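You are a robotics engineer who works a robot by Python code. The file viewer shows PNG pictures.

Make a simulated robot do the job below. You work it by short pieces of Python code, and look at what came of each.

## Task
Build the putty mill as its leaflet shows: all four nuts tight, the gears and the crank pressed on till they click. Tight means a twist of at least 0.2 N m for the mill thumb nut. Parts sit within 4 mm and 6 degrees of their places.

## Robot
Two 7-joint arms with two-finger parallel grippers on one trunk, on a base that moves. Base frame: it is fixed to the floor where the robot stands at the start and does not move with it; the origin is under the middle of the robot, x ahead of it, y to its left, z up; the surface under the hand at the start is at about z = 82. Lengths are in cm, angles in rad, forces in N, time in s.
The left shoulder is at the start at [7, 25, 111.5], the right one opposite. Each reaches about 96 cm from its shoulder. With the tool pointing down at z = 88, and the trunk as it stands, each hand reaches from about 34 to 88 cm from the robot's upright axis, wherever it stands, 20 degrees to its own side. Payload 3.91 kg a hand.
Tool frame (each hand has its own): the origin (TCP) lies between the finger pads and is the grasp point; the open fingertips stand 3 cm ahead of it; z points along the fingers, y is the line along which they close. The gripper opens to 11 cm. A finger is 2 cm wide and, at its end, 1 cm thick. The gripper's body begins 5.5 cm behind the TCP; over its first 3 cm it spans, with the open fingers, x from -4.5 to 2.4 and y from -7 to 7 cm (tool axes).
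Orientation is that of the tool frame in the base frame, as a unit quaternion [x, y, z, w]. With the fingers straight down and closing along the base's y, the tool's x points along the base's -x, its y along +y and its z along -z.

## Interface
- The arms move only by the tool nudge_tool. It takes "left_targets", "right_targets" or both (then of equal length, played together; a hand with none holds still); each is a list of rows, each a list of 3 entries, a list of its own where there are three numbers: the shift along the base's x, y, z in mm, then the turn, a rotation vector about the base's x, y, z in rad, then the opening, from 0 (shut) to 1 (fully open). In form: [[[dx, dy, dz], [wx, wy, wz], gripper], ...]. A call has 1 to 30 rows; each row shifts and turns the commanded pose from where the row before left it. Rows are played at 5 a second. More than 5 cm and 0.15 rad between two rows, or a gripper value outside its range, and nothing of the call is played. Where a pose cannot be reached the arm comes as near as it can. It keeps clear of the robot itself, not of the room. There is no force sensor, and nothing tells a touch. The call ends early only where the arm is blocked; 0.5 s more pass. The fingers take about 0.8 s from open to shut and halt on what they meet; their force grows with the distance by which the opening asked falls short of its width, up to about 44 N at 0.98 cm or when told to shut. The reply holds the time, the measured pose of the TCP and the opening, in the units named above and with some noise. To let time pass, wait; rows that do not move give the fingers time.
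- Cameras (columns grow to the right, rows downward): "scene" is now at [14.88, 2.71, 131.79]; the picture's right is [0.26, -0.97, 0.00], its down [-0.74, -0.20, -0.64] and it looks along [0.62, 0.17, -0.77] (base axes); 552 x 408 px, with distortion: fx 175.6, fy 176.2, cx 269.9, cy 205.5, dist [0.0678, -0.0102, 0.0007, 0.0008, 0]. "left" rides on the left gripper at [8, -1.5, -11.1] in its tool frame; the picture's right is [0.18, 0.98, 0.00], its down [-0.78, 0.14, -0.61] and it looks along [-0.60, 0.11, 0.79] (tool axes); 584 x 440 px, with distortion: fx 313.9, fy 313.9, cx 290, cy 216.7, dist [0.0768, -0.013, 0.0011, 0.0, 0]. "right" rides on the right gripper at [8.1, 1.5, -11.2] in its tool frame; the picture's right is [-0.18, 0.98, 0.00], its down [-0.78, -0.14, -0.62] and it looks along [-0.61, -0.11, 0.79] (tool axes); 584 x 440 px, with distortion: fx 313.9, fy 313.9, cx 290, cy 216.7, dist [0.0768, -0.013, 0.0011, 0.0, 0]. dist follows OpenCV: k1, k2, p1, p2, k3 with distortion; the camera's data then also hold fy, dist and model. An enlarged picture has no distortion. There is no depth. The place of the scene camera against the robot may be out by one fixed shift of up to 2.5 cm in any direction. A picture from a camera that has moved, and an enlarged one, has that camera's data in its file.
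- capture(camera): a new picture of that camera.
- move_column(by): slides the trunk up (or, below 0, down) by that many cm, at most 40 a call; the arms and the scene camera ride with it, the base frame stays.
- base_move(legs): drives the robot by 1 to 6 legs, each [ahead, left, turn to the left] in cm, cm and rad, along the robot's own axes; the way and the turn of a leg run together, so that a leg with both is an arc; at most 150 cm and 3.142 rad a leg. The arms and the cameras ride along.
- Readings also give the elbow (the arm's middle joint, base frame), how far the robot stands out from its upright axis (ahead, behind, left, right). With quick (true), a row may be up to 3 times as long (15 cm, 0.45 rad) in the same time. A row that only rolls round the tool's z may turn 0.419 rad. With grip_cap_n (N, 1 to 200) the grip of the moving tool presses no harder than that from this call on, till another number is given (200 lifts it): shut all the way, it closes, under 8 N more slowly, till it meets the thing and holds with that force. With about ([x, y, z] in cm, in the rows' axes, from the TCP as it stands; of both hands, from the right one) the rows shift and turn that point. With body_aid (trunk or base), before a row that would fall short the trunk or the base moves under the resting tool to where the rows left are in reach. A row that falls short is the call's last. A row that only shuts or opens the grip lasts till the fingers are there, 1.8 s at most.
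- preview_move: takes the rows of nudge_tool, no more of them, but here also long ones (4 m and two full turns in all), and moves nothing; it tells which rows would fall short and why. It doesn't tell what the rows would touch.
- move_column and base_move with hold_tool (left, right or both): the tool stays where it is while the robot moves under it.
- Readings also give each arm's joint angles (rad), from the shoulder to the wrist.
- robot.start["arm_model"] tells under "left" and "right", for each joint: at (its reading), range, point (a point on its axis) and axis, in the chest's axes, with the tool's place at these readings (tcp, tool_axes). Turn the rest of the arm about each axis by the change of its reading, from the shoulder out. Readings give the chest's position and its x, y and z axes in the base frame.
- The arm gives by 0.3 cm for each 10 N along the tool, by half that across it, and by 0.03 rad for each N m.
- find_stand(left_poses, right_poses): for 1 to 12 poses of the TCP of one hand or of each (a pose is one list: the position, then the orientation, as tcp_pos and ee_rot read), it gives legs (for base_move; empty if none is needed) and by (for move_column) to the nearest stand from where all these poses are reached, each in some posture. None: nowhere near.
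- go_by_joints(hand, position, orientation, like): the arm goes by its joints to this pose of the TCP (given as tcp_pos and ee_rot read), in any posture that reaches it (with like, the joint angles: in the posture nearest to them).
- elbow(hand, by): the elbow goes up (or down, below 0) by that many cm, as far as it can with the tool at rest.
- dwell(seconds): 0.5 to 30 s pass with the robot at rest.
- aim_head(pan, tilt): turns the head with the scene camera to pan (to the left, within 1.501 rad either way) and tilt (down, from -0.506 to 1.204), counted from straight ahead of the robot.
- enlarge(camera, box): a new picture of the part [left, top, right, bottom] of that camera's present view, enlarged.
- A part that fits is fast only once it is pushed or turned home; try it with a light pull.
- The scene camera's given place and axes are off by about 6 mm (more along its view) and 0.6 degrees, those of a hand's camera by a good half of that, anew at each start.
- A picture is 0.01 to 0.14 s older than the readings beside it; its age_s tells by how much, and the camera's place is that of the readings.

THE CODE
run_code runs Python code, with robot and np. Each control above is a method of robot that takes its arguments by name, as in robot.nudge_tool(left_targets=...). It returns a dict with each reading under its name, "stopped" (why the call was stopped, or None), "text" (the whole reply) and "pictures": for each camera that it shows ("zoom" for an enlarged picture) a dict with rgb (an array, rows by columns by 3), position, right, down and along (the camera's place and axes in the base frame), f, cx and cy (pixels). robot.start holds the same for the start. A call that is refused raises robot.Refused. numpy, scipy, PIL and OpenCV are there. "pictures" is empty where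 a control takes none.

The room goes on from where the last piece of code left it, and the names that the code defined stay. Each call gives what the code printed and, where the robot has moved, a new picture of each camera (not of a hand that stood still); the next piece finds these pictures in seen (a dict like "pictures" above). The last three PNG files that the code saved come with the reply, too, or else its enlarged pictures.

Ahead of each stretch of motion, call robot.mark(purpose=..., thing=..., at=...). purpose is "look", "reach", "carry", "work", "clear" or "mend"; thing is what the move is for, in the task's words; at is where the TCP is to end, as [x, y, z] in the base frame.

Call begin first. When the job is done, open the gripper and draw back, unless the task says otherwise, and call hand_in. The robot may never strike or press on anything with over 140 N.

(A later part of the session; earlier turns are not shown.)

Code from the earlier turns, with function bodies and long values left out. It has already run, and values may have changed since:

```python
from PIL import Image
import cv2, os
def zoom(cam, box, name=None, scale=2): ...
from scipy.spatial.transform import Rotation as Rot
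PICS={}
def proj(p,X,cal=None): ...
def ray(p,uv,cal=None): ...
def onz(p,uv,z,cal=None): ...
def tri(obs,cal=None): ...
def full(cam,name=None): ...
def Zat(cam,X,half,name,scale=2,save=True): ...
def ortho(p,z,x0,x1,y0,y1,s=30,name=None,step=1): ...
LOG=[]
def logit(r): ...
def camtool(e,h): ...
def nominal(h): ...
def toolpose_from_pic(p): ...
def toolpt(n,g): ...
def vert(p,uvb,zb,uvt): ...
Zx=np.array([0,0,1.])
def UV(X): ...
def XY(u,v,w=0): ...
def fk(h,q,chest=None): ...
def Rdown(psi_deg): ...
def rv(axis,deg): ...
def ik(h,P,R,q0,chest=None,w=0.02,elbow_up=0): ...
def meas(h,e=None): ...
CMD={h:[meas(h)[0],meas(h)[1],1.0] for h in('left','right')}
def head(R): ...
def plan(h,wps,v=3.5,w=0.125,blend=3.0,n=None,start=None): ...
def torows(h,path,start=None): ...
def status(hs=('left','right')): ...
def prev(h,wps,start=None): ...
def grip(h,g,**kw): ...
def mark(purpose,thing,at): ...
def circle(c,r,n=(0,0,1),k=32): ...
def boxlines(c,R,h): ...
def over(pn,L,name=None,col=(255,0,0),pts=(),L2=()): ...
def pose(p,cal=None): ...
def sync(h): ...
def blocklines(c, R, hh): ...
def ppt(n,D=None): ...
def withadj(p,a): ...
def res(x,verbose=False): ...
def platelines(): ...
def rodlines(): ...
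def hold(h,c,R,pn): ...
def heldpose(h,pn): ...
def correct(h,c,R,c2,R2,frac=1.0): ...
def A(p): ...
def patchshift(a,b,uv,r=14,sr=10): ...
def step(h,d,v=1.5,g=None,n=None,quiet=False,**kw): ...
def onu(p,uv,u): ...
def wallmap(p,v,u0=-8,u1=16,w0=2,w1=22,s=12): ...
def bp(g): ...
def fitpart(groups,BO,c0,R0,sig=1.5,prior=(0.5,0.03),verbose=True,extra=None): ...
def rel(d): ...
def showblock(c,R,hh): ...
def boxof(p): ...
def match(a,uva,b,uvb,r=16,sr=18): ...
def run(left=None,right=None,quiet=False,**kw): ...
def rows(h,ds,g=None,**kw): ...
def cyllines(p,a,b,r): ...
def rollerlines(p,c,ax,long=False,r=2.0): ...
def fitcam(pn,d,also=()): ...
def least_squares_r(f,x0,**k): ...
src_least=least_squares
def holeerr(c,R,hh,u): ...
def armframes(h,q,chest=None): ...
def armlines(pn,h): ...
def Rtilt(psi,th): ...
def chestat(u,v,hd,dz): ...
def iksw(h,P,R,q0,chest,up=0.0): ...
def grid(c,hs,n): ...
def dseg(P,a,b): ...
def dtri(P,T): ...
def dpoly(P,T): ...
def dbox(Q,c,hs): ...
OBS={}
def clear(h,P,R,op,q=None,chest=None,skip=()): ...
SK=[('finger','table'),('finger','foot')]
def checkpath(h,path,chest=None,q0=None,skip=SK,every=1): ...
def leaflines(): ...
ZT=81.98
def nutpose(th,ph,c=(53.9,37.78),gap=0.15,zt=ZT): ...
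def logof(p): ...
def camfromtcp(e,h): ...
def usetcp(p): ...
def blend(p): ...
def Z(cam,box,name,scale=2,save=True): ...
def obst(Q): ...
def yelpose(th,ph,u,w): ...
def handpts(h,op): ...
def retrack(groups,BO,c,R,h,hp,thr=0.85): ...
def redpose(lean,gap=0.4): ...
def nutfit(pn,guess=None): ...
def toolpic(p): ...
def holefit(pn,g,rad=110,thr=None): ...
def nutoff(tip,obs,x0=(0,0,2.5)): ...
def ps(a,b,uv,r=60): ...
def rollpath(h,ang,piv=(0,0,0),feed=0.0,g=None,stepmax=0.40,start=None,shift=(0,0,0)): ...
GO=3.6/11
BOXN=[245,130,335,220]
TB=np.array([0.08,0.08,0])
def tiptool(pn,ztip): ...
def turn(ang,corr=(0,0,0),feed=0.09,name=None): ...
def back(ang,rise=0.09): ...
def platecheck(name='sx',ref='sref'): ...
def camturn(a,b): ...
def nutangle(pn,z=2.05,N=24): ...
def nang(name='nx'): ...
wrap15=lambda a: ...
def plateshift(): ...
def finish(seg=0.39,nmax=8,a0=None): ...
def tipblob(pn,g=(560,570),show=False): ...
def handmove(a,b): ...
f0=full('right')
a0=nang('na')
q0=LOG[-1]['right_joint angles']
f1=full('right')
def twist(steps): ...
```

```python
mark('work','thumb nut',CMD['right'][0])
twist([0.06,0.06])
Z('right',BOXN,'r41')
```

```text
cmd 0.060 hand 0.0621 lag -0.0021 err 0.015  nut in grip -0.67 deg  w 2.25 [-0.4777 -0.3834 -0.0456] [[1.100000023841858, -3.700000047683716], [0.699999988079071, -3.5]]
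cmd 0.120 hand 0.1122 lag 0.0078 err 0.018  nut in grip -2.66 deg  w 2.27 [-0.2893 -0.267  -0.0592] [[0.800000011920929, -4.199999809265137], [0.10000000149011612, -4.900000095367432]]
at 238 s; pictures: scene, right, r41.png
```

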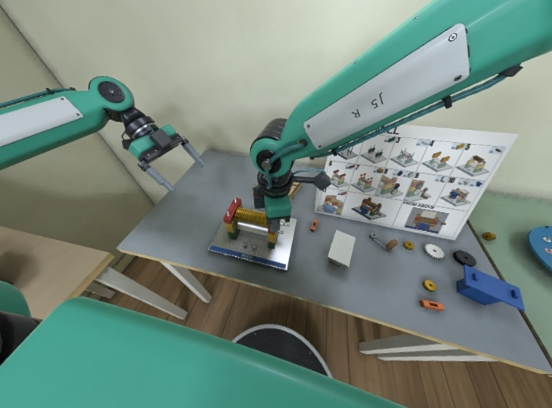

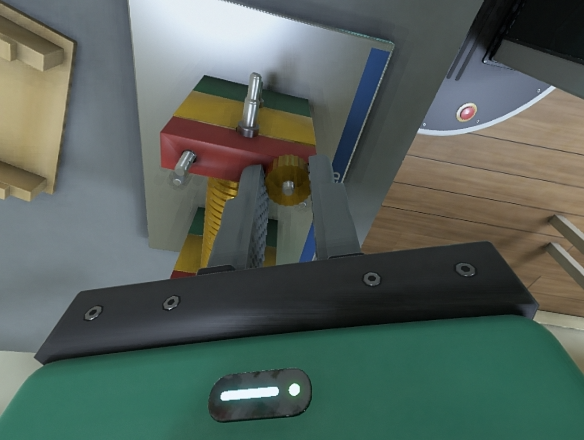

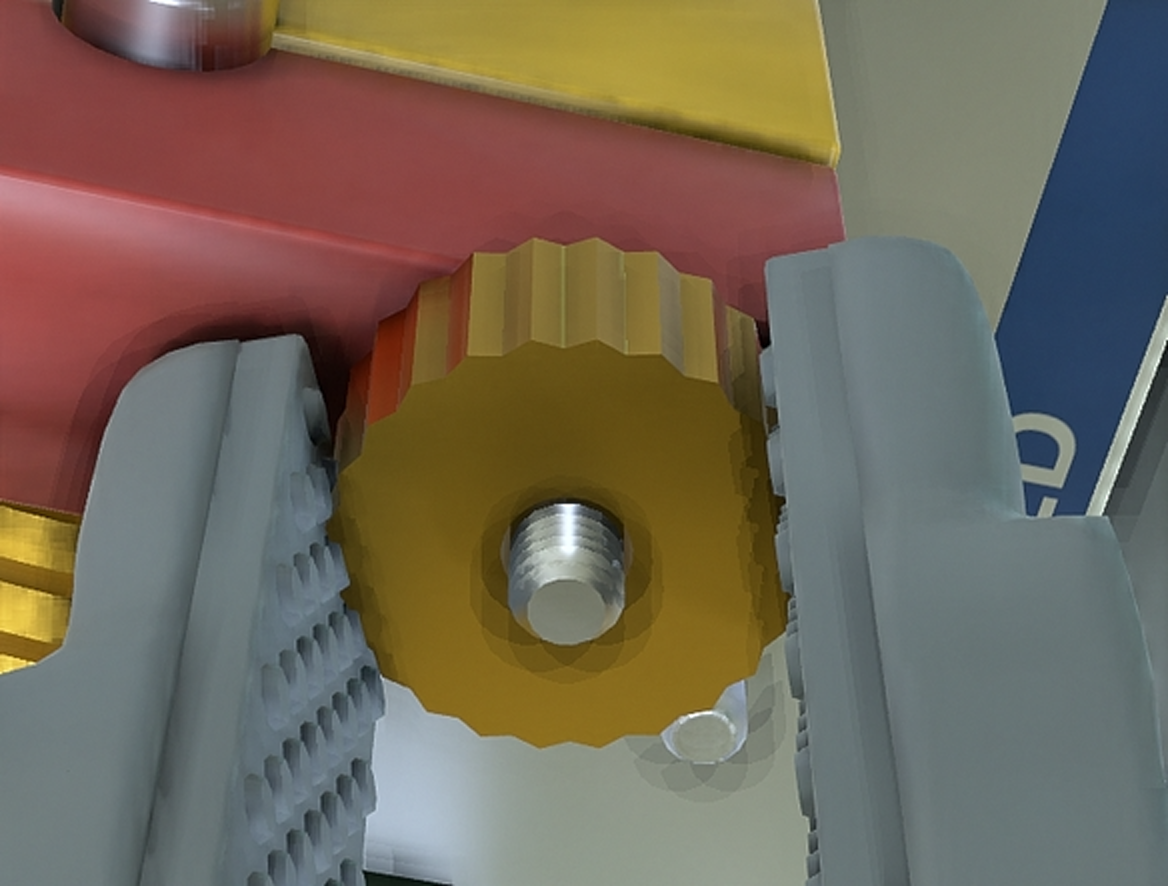

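```python
p=A(Zat('scene',XY(52,2,0),15,'s42',save=False))
L=[circle(XY(48.16,-2.59,-0.07),1.24),circle(XY(46,8.6,-0.07),1.24),circle(XY(52.26,8.36,0),2.27),circle(XY(59.67,8.37,0),2.27),np.array([XY(53.86,2.66,4.7),XY(62.77,-0.22,4.7),XY(61.14,-5.26,4.7),XY(52.23,-2.38,4.7),XY(53.86,2.66,4.7)])]
over('s42',L)
```

```text
at 238 s; pictures: s42.png
```

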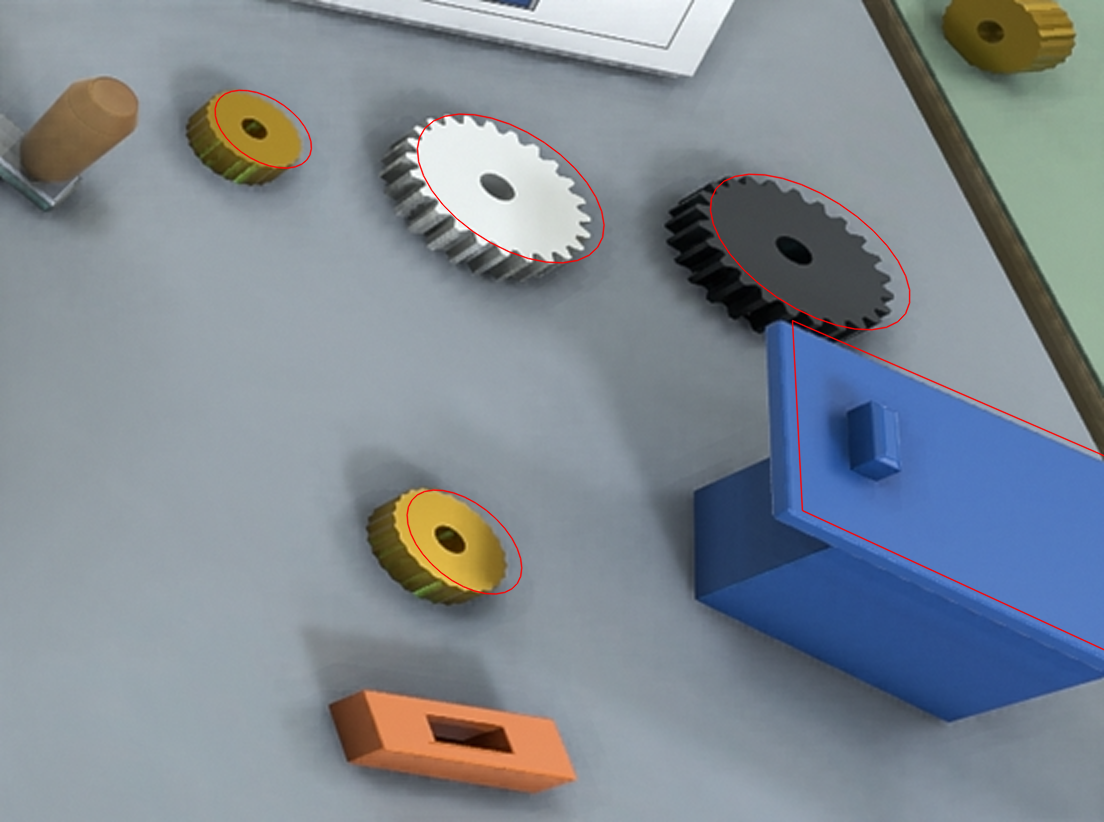

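```python
def hpath(h,wps,v=3.5,w=0.3,blend=3.0):
    """vertical tool; wps: (pos, heading (unwrapped, deg), grip); the first one is the start"""
    K=[(np.array(p,float),float(a),g) for p,a,g in wps]
    L=[max(np.linalg.norm(b[0]-a[0])/v,abs(np.radians(b[1]-a[1]))/w,1e-3) for a,b in zip(K,K[1:])]; S=np.r_[0,np.cumsum(L)]
    M=np.array([np.r_[k[0],k[1],k[2]] for k in K]); at=lambda s:np.array([np.interp(s,S,M[:,j]) for j in range(5)])
    N=int(np.ceil(S[-1]))+2; vel=np.minimum(1,np.minimum((np.arange(N)+1)/2.5,(N-np.arange(N))/2.5)); out=[]
    for s in np.cumsum(vel)/vel.sum()*S[-1]:
        b=min(blend/v,s,S[-1]-s); x=at(s); y=np.mean([at(s+k) for k in np.linspace(-b,b,9)],0); out.append((y[:3],Rdown(y[3]),x[4]))
    return out
P,R,g=CMD['right']; h0=head(R)-360; print(h0)
G4=4.0/11
hov=XY(47.95,-2.6,6.0)
mark('clear','thumb nut',P+3.5*Zx)
grip('right',GO,quiet=True)
mark('reach','thumb nut',XY(47.95,-2.6,2.0))
path=hpath('right',[(P,h0,GO),(P+4*Zx,h0+10,GO),(XY(20,-2.7,18),h0+110,G4),(XY(46,-2.6,12),240,G4),(hov,246.6,G4)],v=3.0,w=0.3,blend=2.5)
print(len(path),[UV(p[0]).round(1).tolist() for p in path])
try: run(right=path)
except robot.Refused as e: print('refused',e)
Z('right',[200,60,380,200],'r43')
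```

```text
-47.10142985756215
22 [[6.5, -2.8, 15.1], [6.9, -2.8, 17.0], [8.3, -2.8, 18.0], [10.6, -2.8, 18.0], [12.8, -2.8, 18.0], [15.0, -2.7, 18.0], [17.2, -2.7, 18.0], [19.4, -2.7, 17.9], [21.8, -2.7, 17.6], [24.2, -2.7, 17.0], [26.6, -2.7, 16.5], [29.0, -2.7, 15.9], [31.5, -2.7, 15.4], [33.9, -2.6, 14.8], [36.3, -2.6, 14.2], [38.7, -2.6, 13.7], [41.2, -2.6, 13.1], [43.6, -2.6, 12.6], [45.6, -2.6, 11.5], [46.9, -2.6, 9.3], [47.6, -2.6, 7.1], [48.0, -2.6, 6.0]]
refused row 3 steps farther than a row can; nothing moved
at 238 s; pictures: scene, right, r43.png
```

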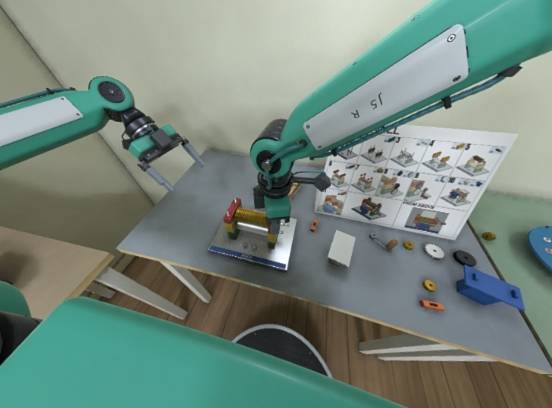

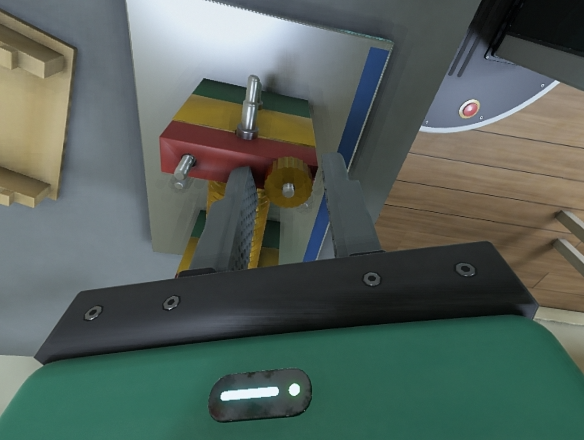

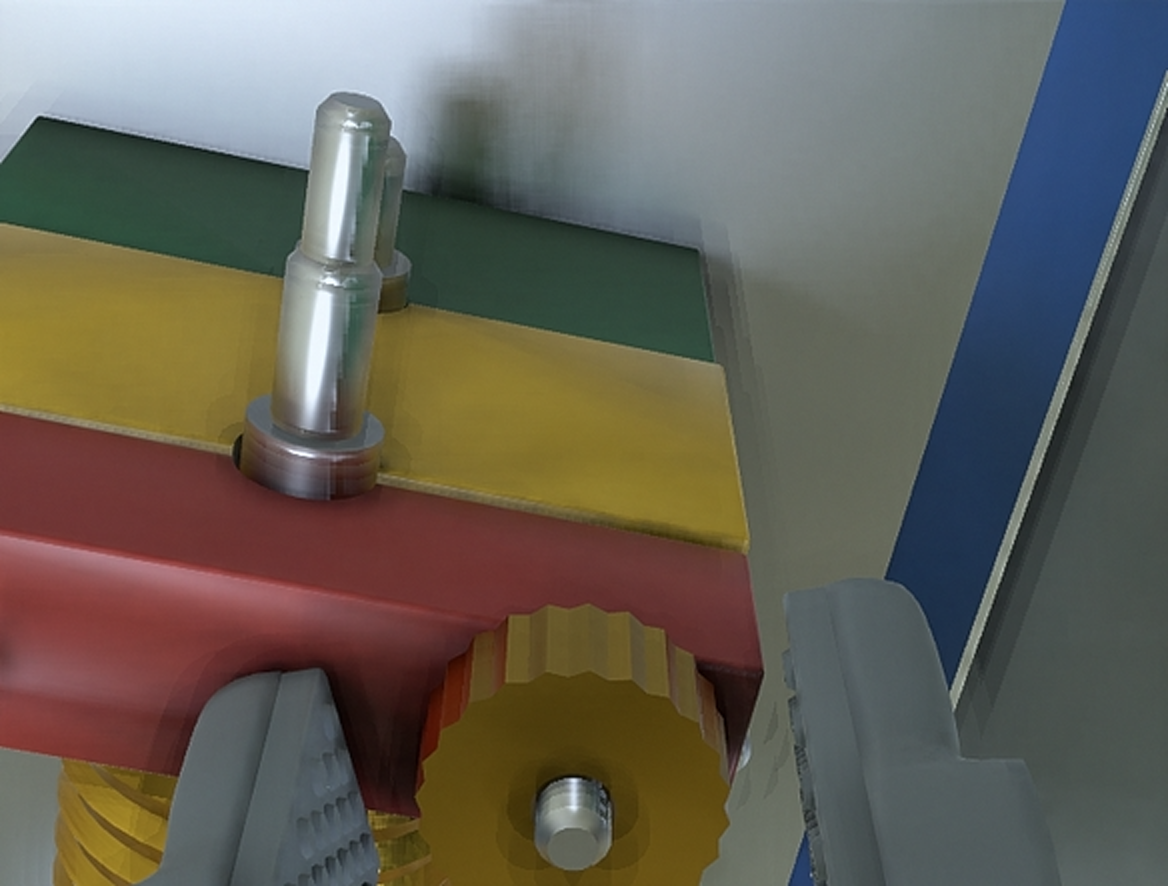

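```python
P,R,g=CMD['right']
path=hpath('right',[(P,h0,GO),(P+4*Zx,h0+3,GO),(XY(20,-2.7,18),h0+40,G4),(XY(46,-2.6,12),62,G4),(hov,66.6,G4)],v=3.4,w=0.135,blend=2.5)
print(len(path),[UV(p[0]).round(1).tolist() for p in path])
checkpath('right',path)
mark('reach','thumb nut',XY(47.95,-2.6,2.0))
run(right=path)
Z('right',[200,60,380,200],'r43')
```

```text
19 [[6.5, -2.8, 15.3], [7.1, -2.8, 17.2], [9.2, -2.8, 18.0], [11.9, -2.8, 18.0], [14.6, -2.7, 18.0], [17.3, -2.7, 18.0], [20.0, -2.7, 17.9], [22.8, -2.7, 17.4], [25.6, -2.7, 16.7], [28.4, -2.7, 16.1], [31.2, -2.7, 15.4], [34.0, -2.6, 14.8], [36.8, -2.6, 14.1], [39.6, -2.6, 13.5], [42.4, -2.6, 12.8], [45.1, -2.6, 11.9], [46.7, -2.6, 9.7], [47.6, -2.6, 7.2], [48.0, -2.6, 6.0]]
worst [((-0.02, 'finger', 'mill'), 0, np.float64(0.0), [1.64, 0.08, -1.47, 1.89, -1.47, 1.65, 3.0]), ((0.89, 'finger', 'blue'), 18, np.float64(0.0), [1.44, 1.28, -1.53, 2.34, -1.66, 1.53, 0.27]), ((1.6, 'finger', 'blue'), 17, np.float64(0.0), [1.49, 1.28, -1.55, 2.35, -1.63, 1.55, 0.3])] max ik err 0.0 end q [1.44, 1.28, -1.53, 2.34, -1.66, 1.53, 0.27]
right t 243.0 P [ 52.6  -13.09  88.98] UV [47.64 -2.57  5.85] head 66.3 err [-0.08  0.3  -0.15] [ 0.002  0.001 -0.005] w 3.97 q [1.979, 1.237, -2.14, 2.353, -1.607, 1.347, 0.304] elb [46.31, -48.97, 116.19]
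at 243 s; pictures: scene, right, r43.png
```

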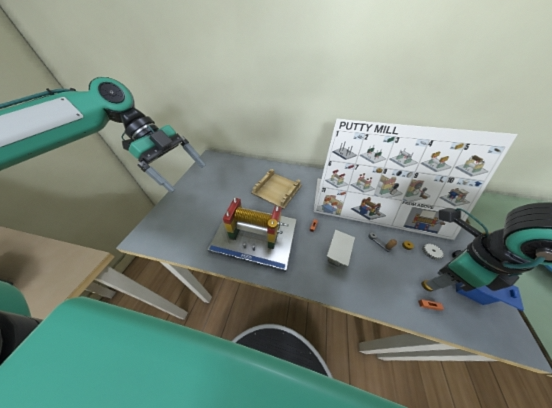

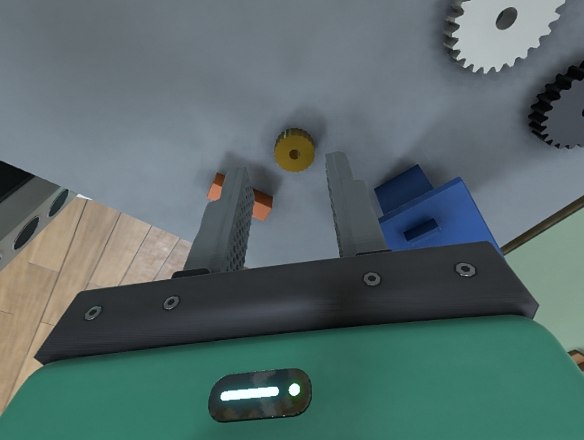

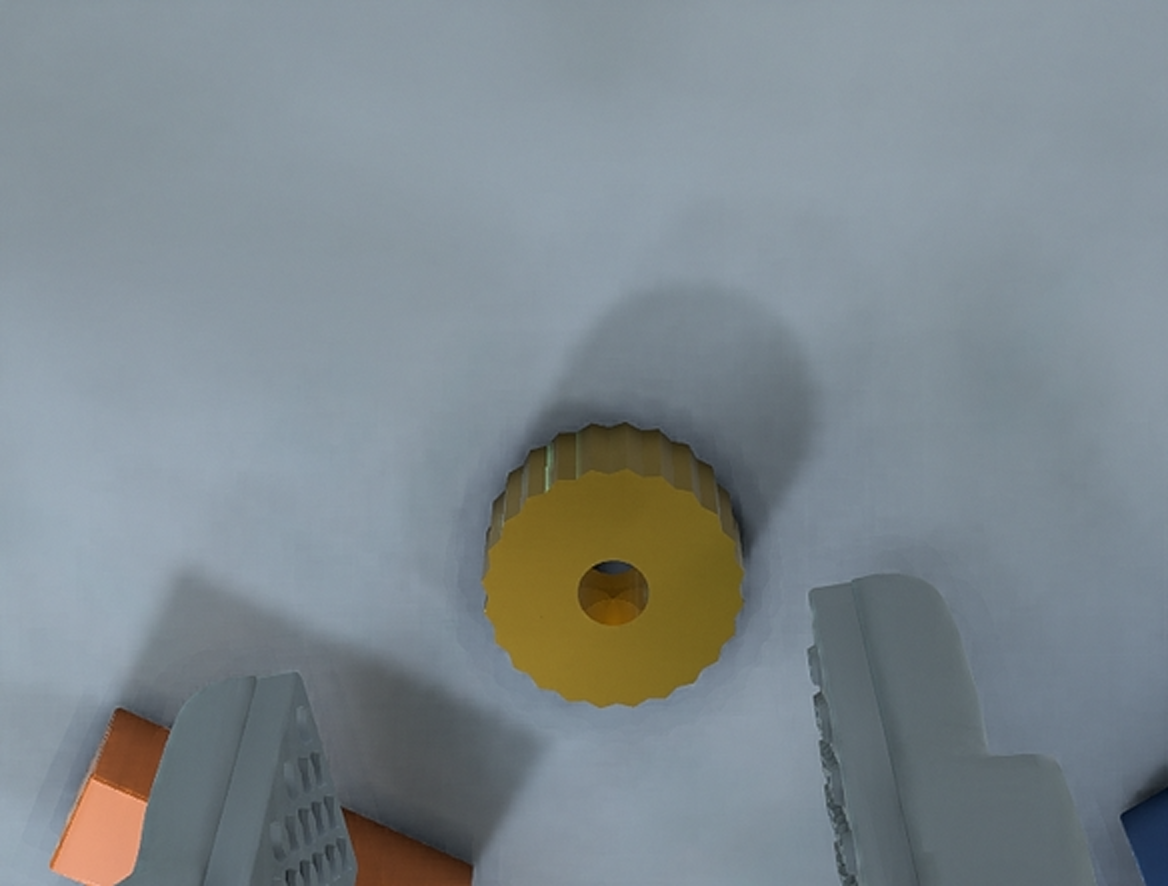

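```python
q=toolpic('r43'); e=holefit('r43',(613,593),55); print(e)
for z in(5.7,5.9,6.1): print(z,onz(q,e[0][0],z)-TB,np.linalg.norm(onz(q,(482,585),z)-onz(q,(746,575),z)))
P,R=meas('right'); print((P[2]-ZT-1.08), toolpose_from_pic(PICS['r43'])[1][2]-ZT-1.08, UV(onz('r43',e[0][0],ZT+1.08)))
Z('right',[420,0,584,160],'r43g'); Z('right',[340,130,520,265],'r43b')
```

```text
(((612.8734741210938, 592.6467895507812), (65.01655578613281, 71.15752410888672), 87.30162811279297), np.float64(1.0))
5.7 [-0.0978  0.3406  5.7   ] 2.4376411475953423
5.9 [-0.1972  0.3256  5.9   ] 2.4662271912874725
6.1 [-0.2966  0.3107  6.1   ] 2.4948132349796017
5.92 5.926074401836344 [48.03 -2.36 -0.07]
at 243 s; pictures: r43g.png, r43b.png
```

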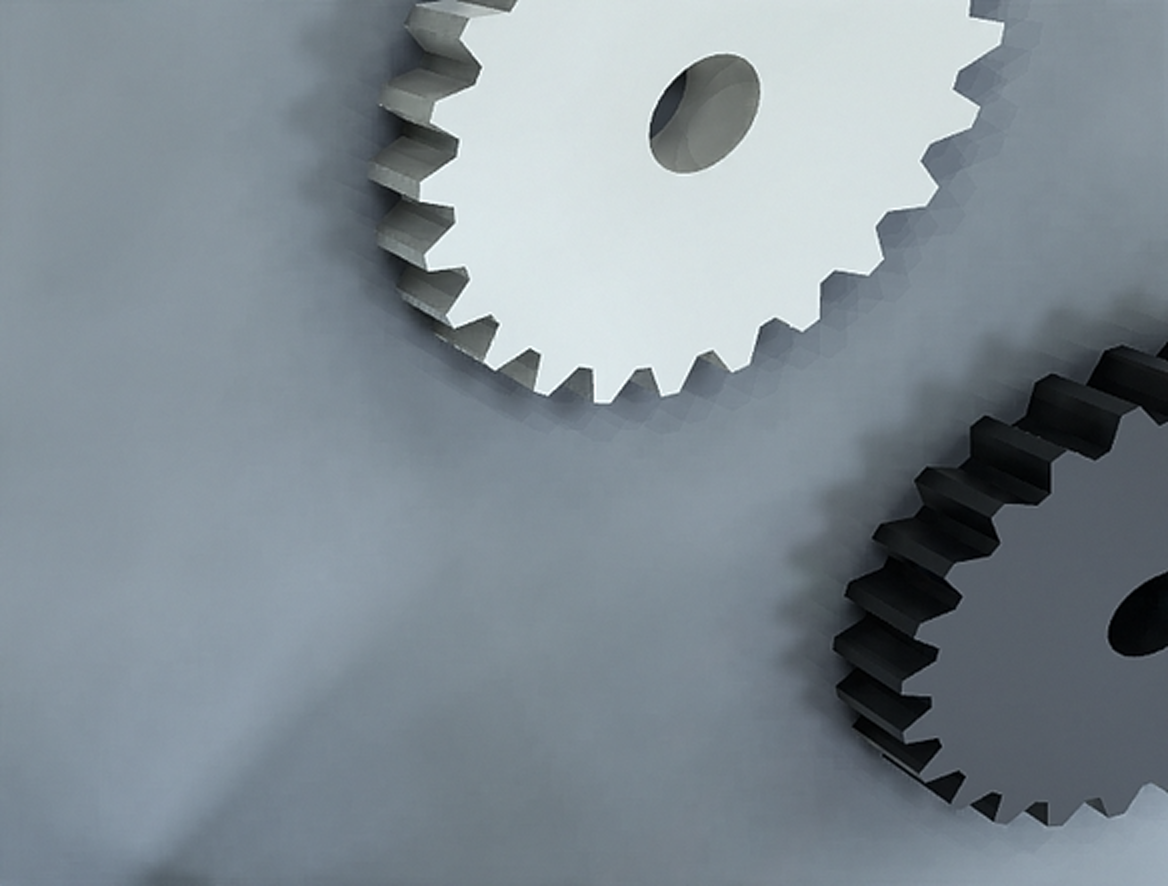

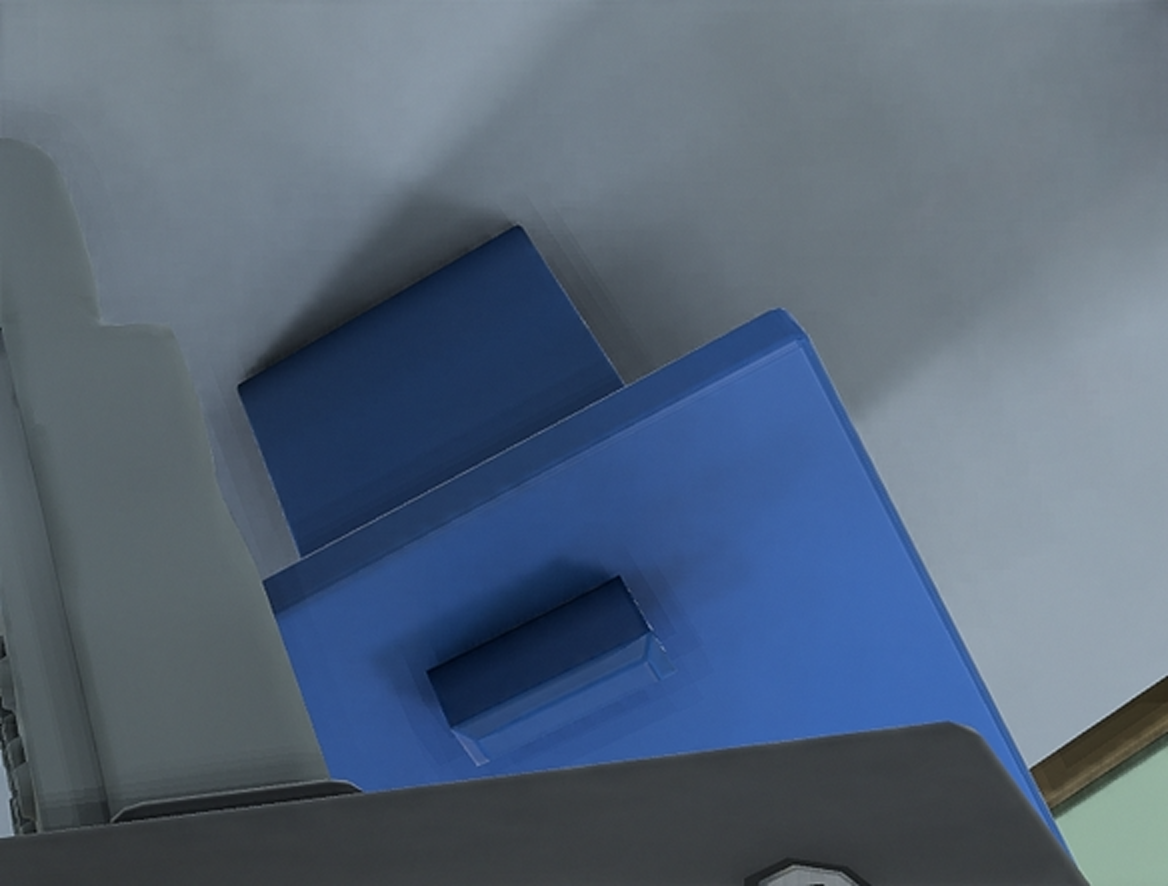

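```python
P,R,g=CMD['right']; d=R@np.array([-0.25,0.32,3.88]); G3=3.3/11
path=plan('right',[(P+d*np.array([1,1,0.45]),None,G3),(P+d,None,G3)],v=1.6,blend=1.0)
checkpath('right',path)
cl=min(clear('right',p,r,g_*11,np.array(LOG[-1]['right_joint angles']),(np.array(LOG[-1]['chest position']),np.array(LOG[-1]['chest axes']).T),SK)[0] for p,r,g_ in path); print(cl, list(OBS.keys()) if isinstance(OBS,dict) else len(OBS), SK)
```

```text
worst [((-0.52, 'finger', 'nut3'), 3, np.float64(0.0), [1.31, 1.28, -1.5, 2.32, -1.75, 1.49, 0.27]), ((-0.22, 'finger', 'nut3'), 4, np.float64(0.0), [1.29, 1.28, -1.5, 2.32, -1.77, 1.48, 0.26]), ((0.41, 'finger', 'nut3'), 2, np.float64(0.0), [1.34, 1.28, -1.51, 2.33, -1.73, 1.5, 0.27])] max ik err 0.0 end q [1.29, 1.28, -1.5, 2.32, -1.77, 1.48, 0.26]
(-0.52, 'finger', 'nut3') ['blue', 'white', 'crank', 'mill', 'gears', 'or2', 'nut3', 'red1', 'nut4', 'cradle'] [('finger', 'table'), ('finger', 'foot')]
at 243 s; pictures: none, as the robot has not moved
```

```python
def clr(h,path,skip=()):
    ch=(np.array(LOG[-1]['chest position']),np.array(LOG[-1]['chest axes']).T); best={}
    for p,r,g_ in path:
        for d_,k,o in clear(h,p,r,max(g_*11,0.2),None,ch,list(SK)+list(skip)):
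            if d_<best.get(o,(9,))[0]: best[o]=(d_,k)
    return sorted((v[0],v[1],o) for o,v in best.items())[:5]
cl=clr('right',path); print(cl)
if all(d_>0.3 for d_,k,o in cl if o=='blue'):
    mark('reach','thumb nut',path[-1][0])
    run(right=path)
    grip('right',0.0,grip_cap_n=20)
    Z('right',BOXN,'r44'); e=holefit('r44',(560,560),90); print(e,onz(toolpic('r44'),e[0][0],2.12)-TB)
```

```text
[(-0.52, 'finger', 'nut3'), (0.71, 'finger', 'blue'), (1.57, 'finger', 'or2'), (5.79, 'finger', 'gears'), (6.67, 'finger', 'crank')]
right t 244.5 P [ 52.96 -13.5   85.28] UV [48.15 -2.38  2.15] head 66.3 err [0.08 0.25 0.03] [-0.003  0.005 -0.005] w 3.29 q [1.89, 1.229, -2.173, 2.328, -1.698, 1.281, 0.307] elb [47.08, -48.79, 114.94]
right t 245.5 P [ 52.94 -13.49  85.29] UV [48.14 -2.4   2.16] head 66.3 err [0.06 0.26 0.04] [ 0.001  0.003 -0.005] w 2.33 q [1.888, 1.23, -2.171, 2.33, -1.703, 1.281, 0.311] elb [47.08, -48.79, 114.94]
(((565.223876953125, 546.2453002929688), (111.64540100097656, 131.40232849121094), 90.9747543334961), np.float64(1.0)) [0.0341 0.0041 2.12  ]
at 246 s; pictures: scene, right, r44.png
```

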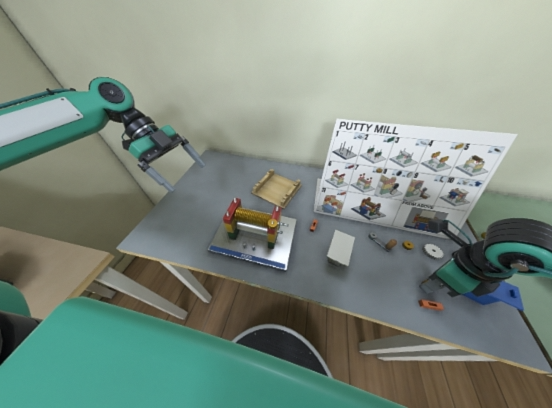

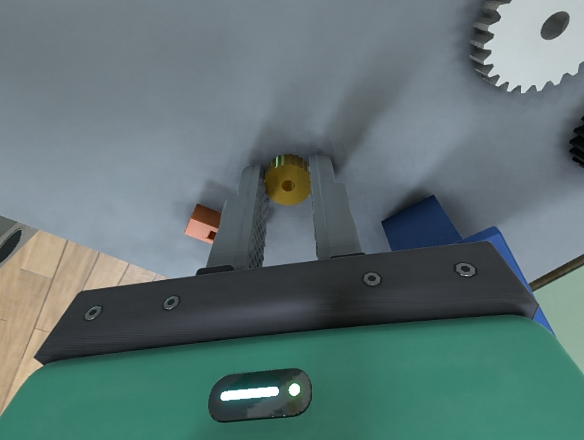

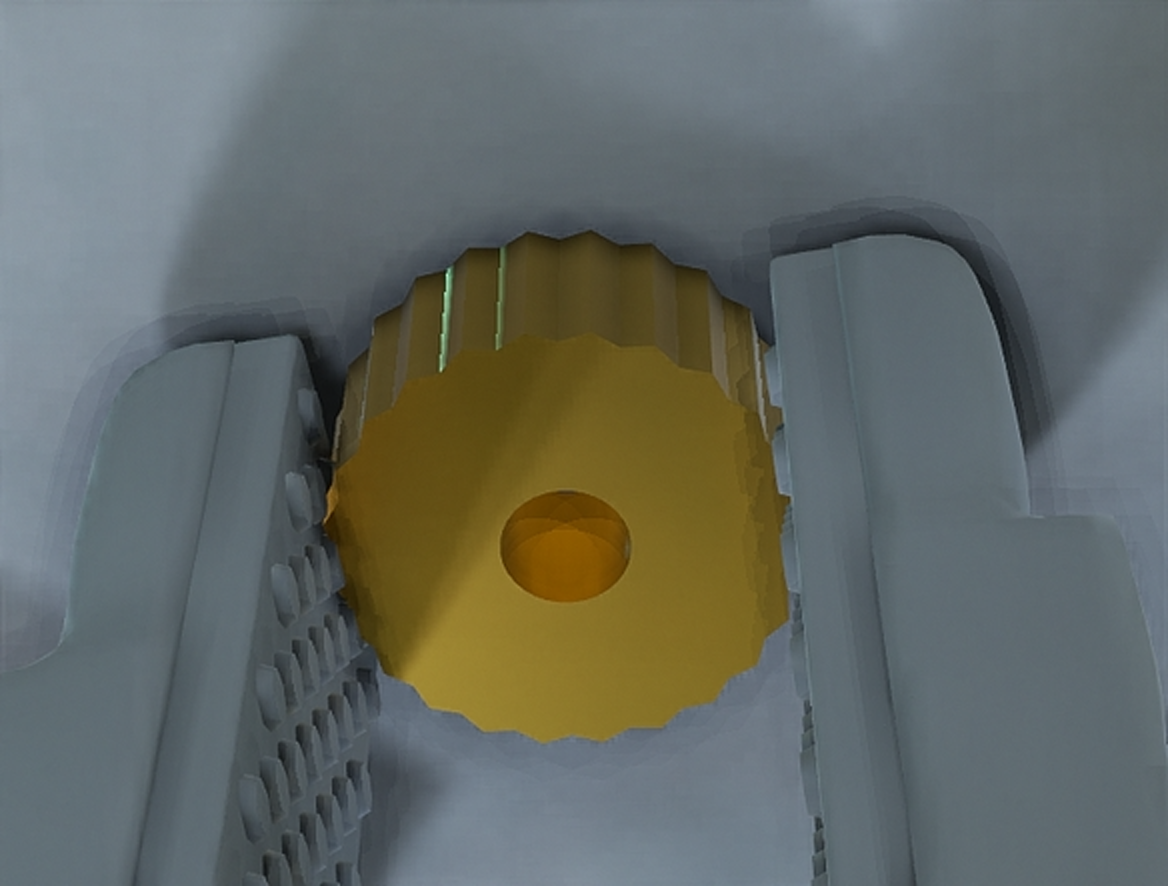

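```python
P,R,g=CMD['right']; tgt=XY(6.48,2.42,16.7)
path=hpath('right',[(P,66.6,0),(P+8*Zx,75,0),(XY(30,0,16.5),135,0),(XY(9,2.3,17.5),200,0),(tgt,205,0)],v=3.4,w=0.135,blend=2.5)
print(len(path),clr('right',path[1:]))
mark('carry','thumb nut',tgt-2.6*Zx)
run(right=path)
c=XY(6.2,2.6,12.5)
Zat('right',c,5,'r45'); Zat('left',c,4,'l45'); Zat('scene',c,7,'s45')
```

```text
22 [(1.4, 'finger', 'mill'), (1.85, 'finger', 'blue'), (2.88, 'finger', 'nut3'), (3.81, 'finger', 'or2'), (6.79, 'finger', 'crank')]
right t 250.9 P [42.18 27.12 99.69] UV [ 6.42  2.55 16.56] head 204.7 err [ 0.09  0.1  -0.14] [-0.002 -0.    -0.005] w 2.33 q [1.866, 0.096, -1.674, 1.77, -1.297, 1.445, -1.553] elb [55.64, -7.15, 123.28]
at 251 s; pictures: scene, right, r45.png, l45.png, s45.png
```

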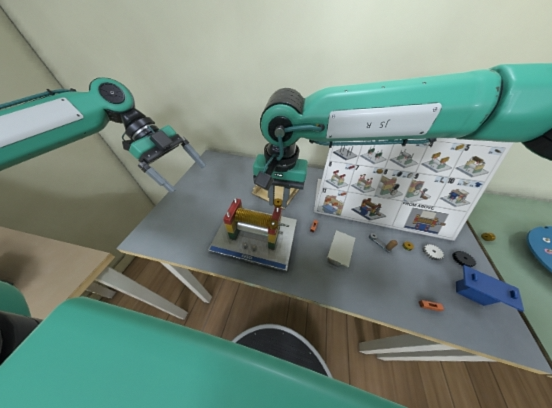

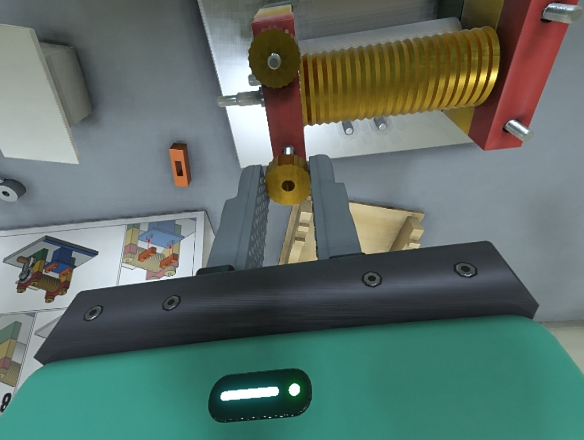

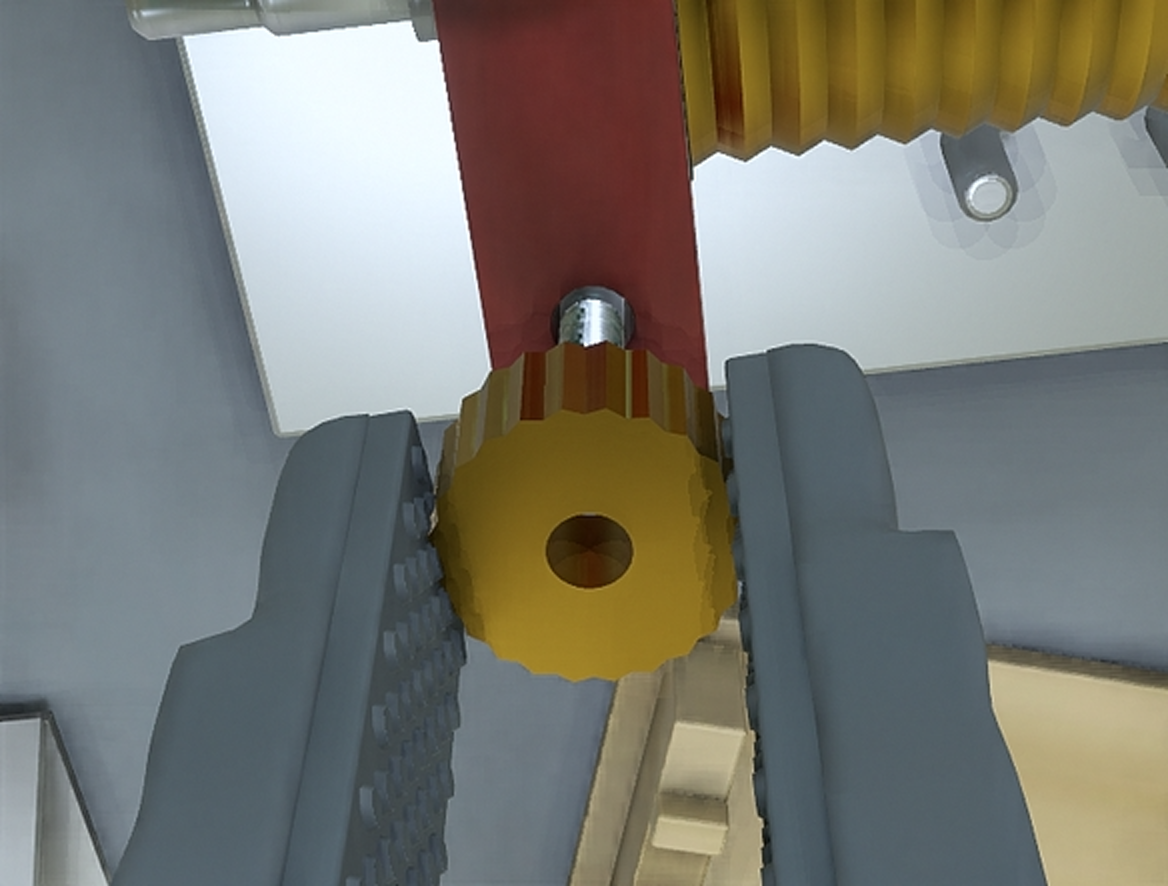

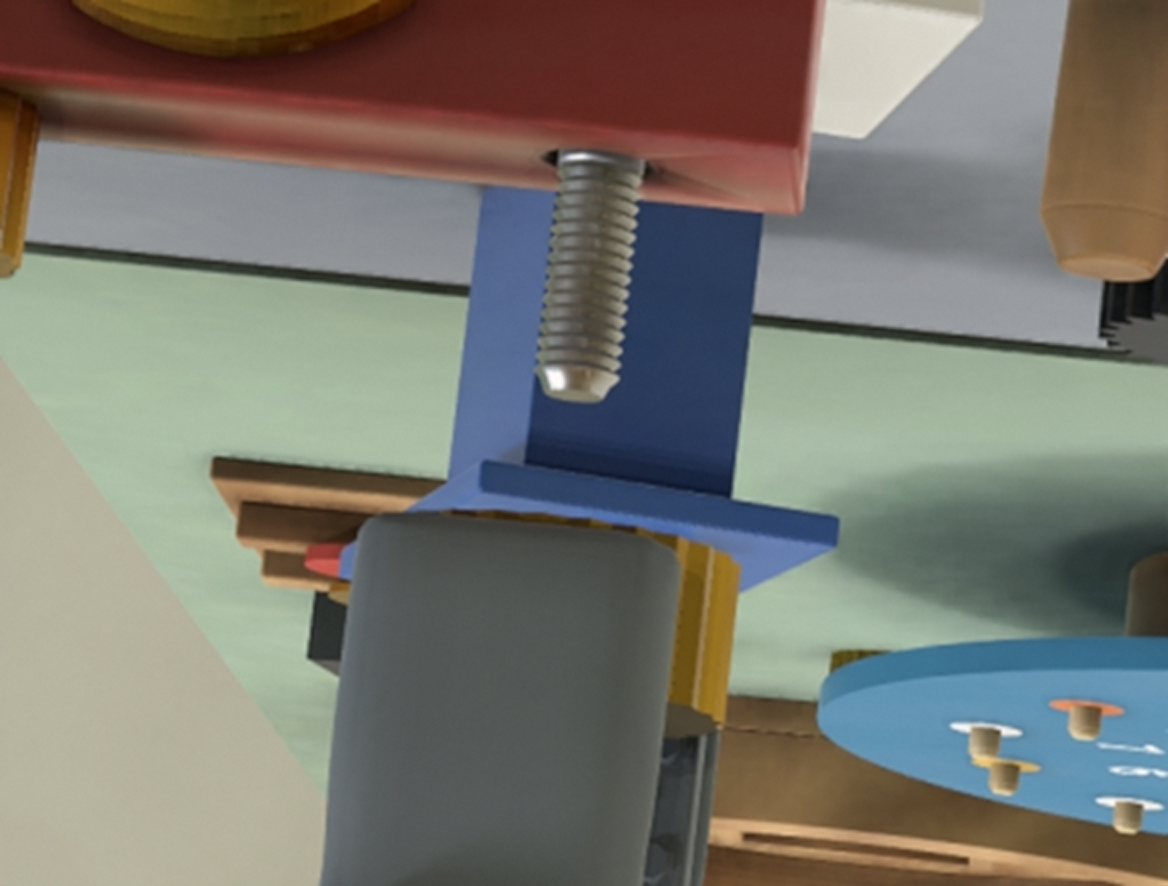

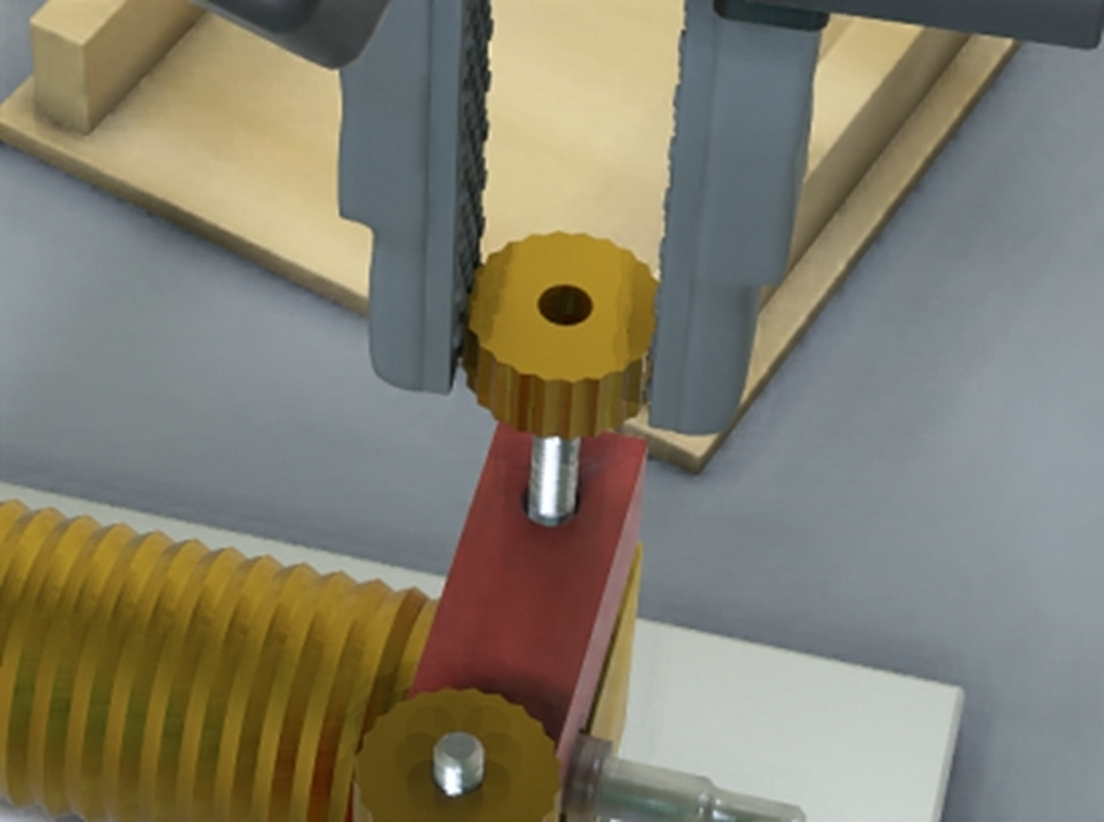

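```python
off=nutoff((6.2,2.6,12.08),[('s45',('axis',(555.5,445)),[('hole',(565,305))]),('r45',('axis',(592.5,340)),[('hole',(589,551))]),('l45',(576,395),[('edge_bot',(739,565)),('edge_top',(722,726))])]); print(off)
```

```text
(array([0.0016, 0.0032, 2.1446]), array([ 0.007, -0.006, -0.001,  0.009,  0.003, -0.008]))
at 251 s; pictures: none, as the robot has not moved
```

```python
mark('carry','thumb nut',CMD['right'][0]-2.25*Zx)
rows('right',[-0.3*Zx,-0.4*Zx,-0.3*Zx,-0.2*Zx,-0.2*Zx,-0.15*Zx])
Zat('left',c,4,'l46'); Zat('scene',c,7,'s46',save=False); Z('right',BOXN,'r46')
print(holefit('r46',(565,546),90), holefit('s46',(558,385),40), patchshift(PICS['l45'],PICS['l46'],(780,110),40,20))
```

```text
right t 252.4 P [42.1  27.13 98.24] UV [ 6.38  2.48 15.11] head 204.7 err [ 0.01  0.11 -0.04] [-0.004  0.001 -0.005] w 2.24 q [1.845, 0.094, -1.691, 1.777, -1.321, 1.428, -1.546] elb [56.0, -6.82, 122.2]
(((563.7200317382812, 542.3655395507812), (110.13475799560547, 131.32034301757812), 91.29533386230469), np.float64(1.0)) (((563.877685546875, 389.8215026855469), (39.189208984375, 53.45356750488281), 94.2955093383789), np.float64(0.9722222222222222)) (array([-0.98,  1.75], dtype=float32), 0.99)
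at 252 s; pictures: scene, right, l46.png, r46.png
```

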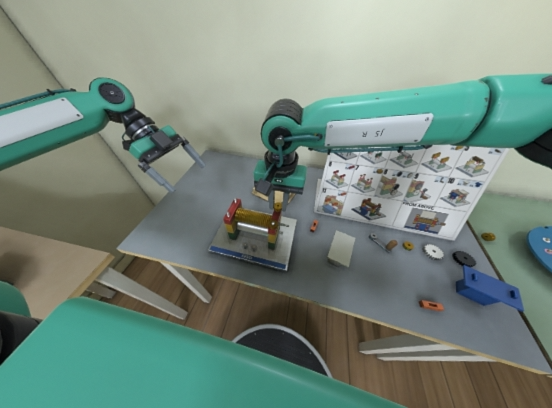

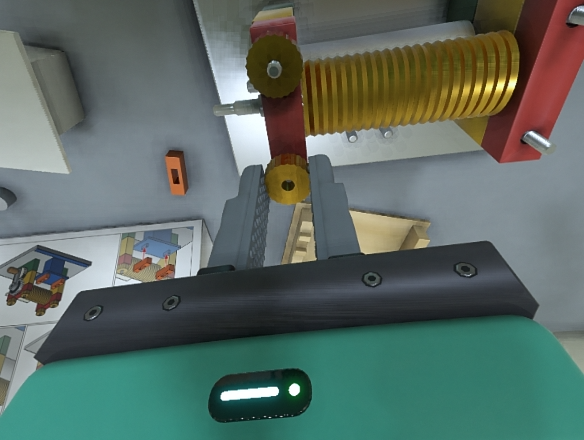

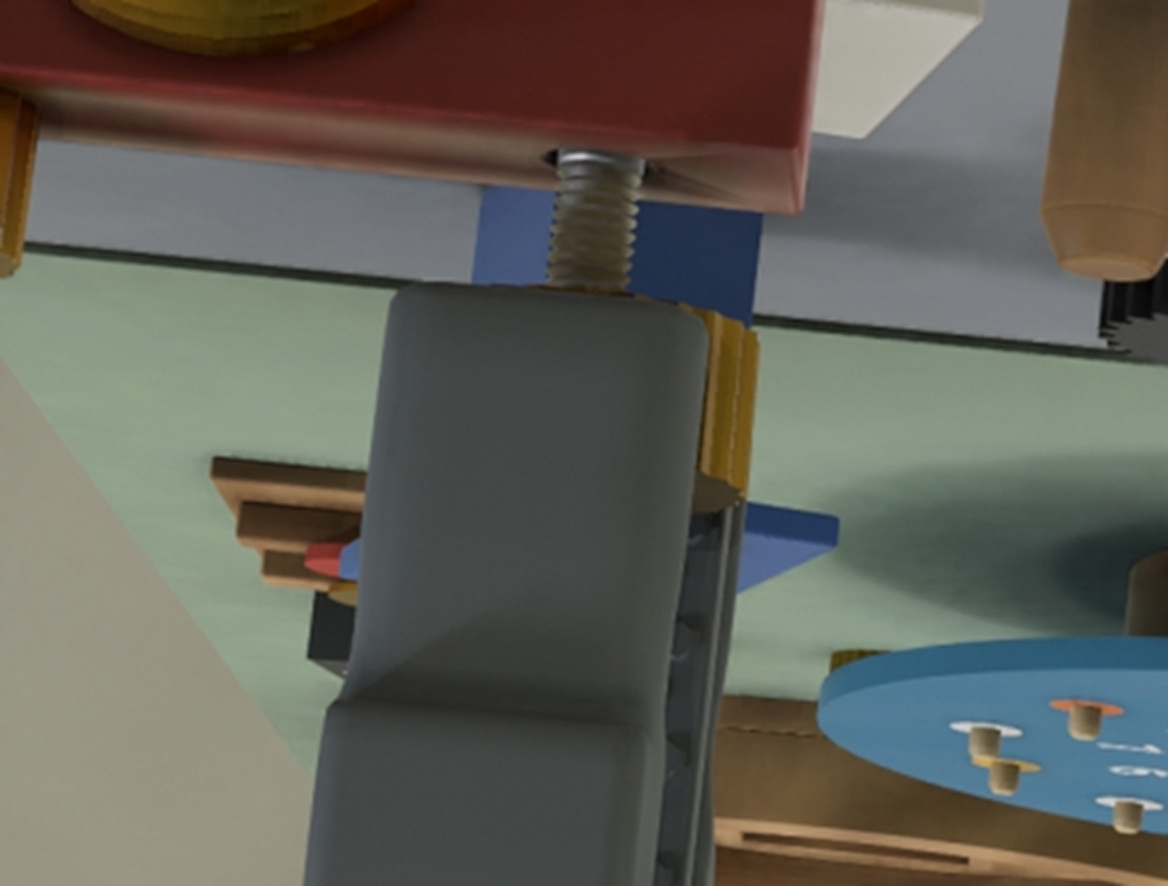

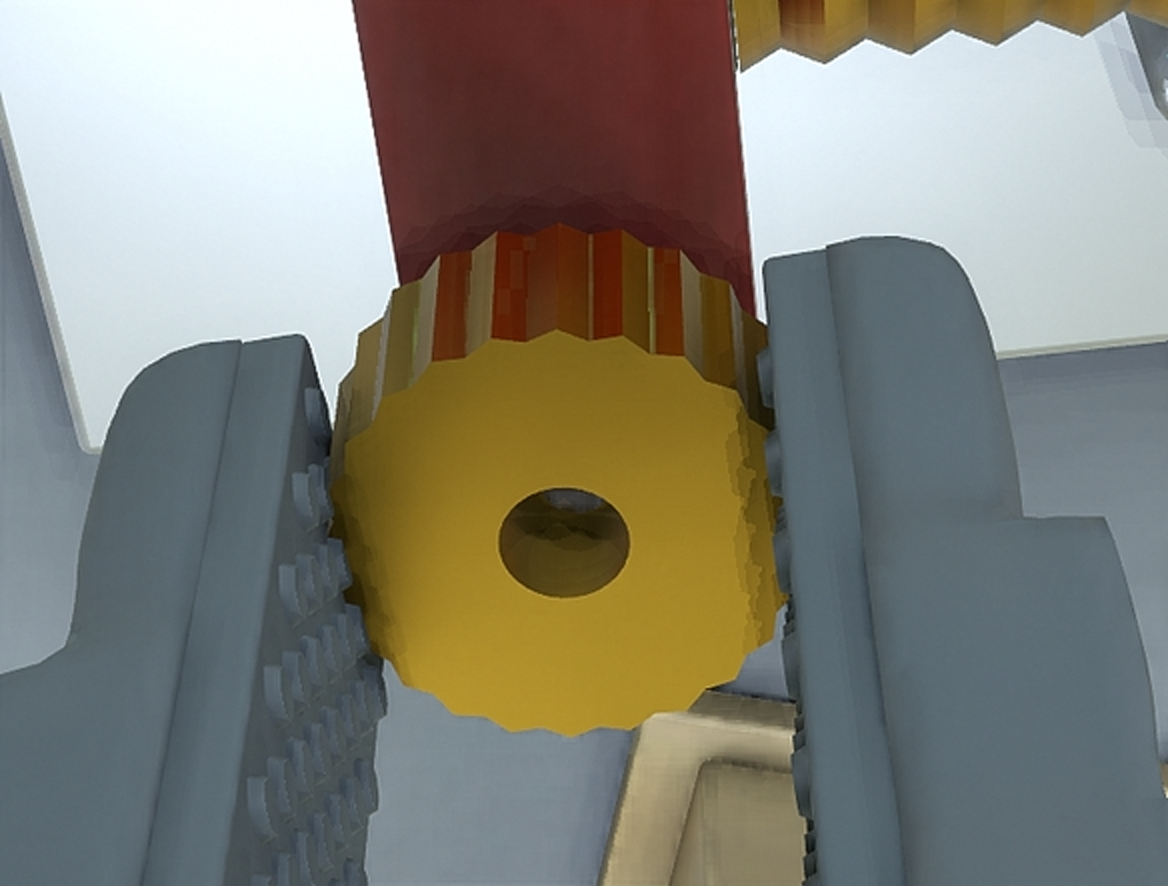

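```python
mark('carry','thumb nut',CMD['right'][0]-0.74*Zx)
rows('right',[-0.24*Zx,-0.25*Zx,-0.15*Zx,-0.1*Zx])
Z('right',BOXN,'r47'); Zat('left',c,4,'l47'); print(tipblob('r47'),nang())
```

```text
right t 253.4 P [42.2  27.24 97.46] UV [ 6.31  2.61 14.33] head 204.7 err [ 0.11  0.22 -0.08] [-0.002 -0.    -0.005] w 2.26 q [1.836, 0.093, -1.7, 1.78, -1.335, 1.417, -1.543] elb [56.04, -6.88, 122.0]
(np.float64(34.75523193815358), np.int32(498), np.int32(481), np.int32(132), np.int32(111), array([564.4459, 535.5303])) -6.512580780004257
at 253 s; pictures: scene, right, r47.png, l47.png
```

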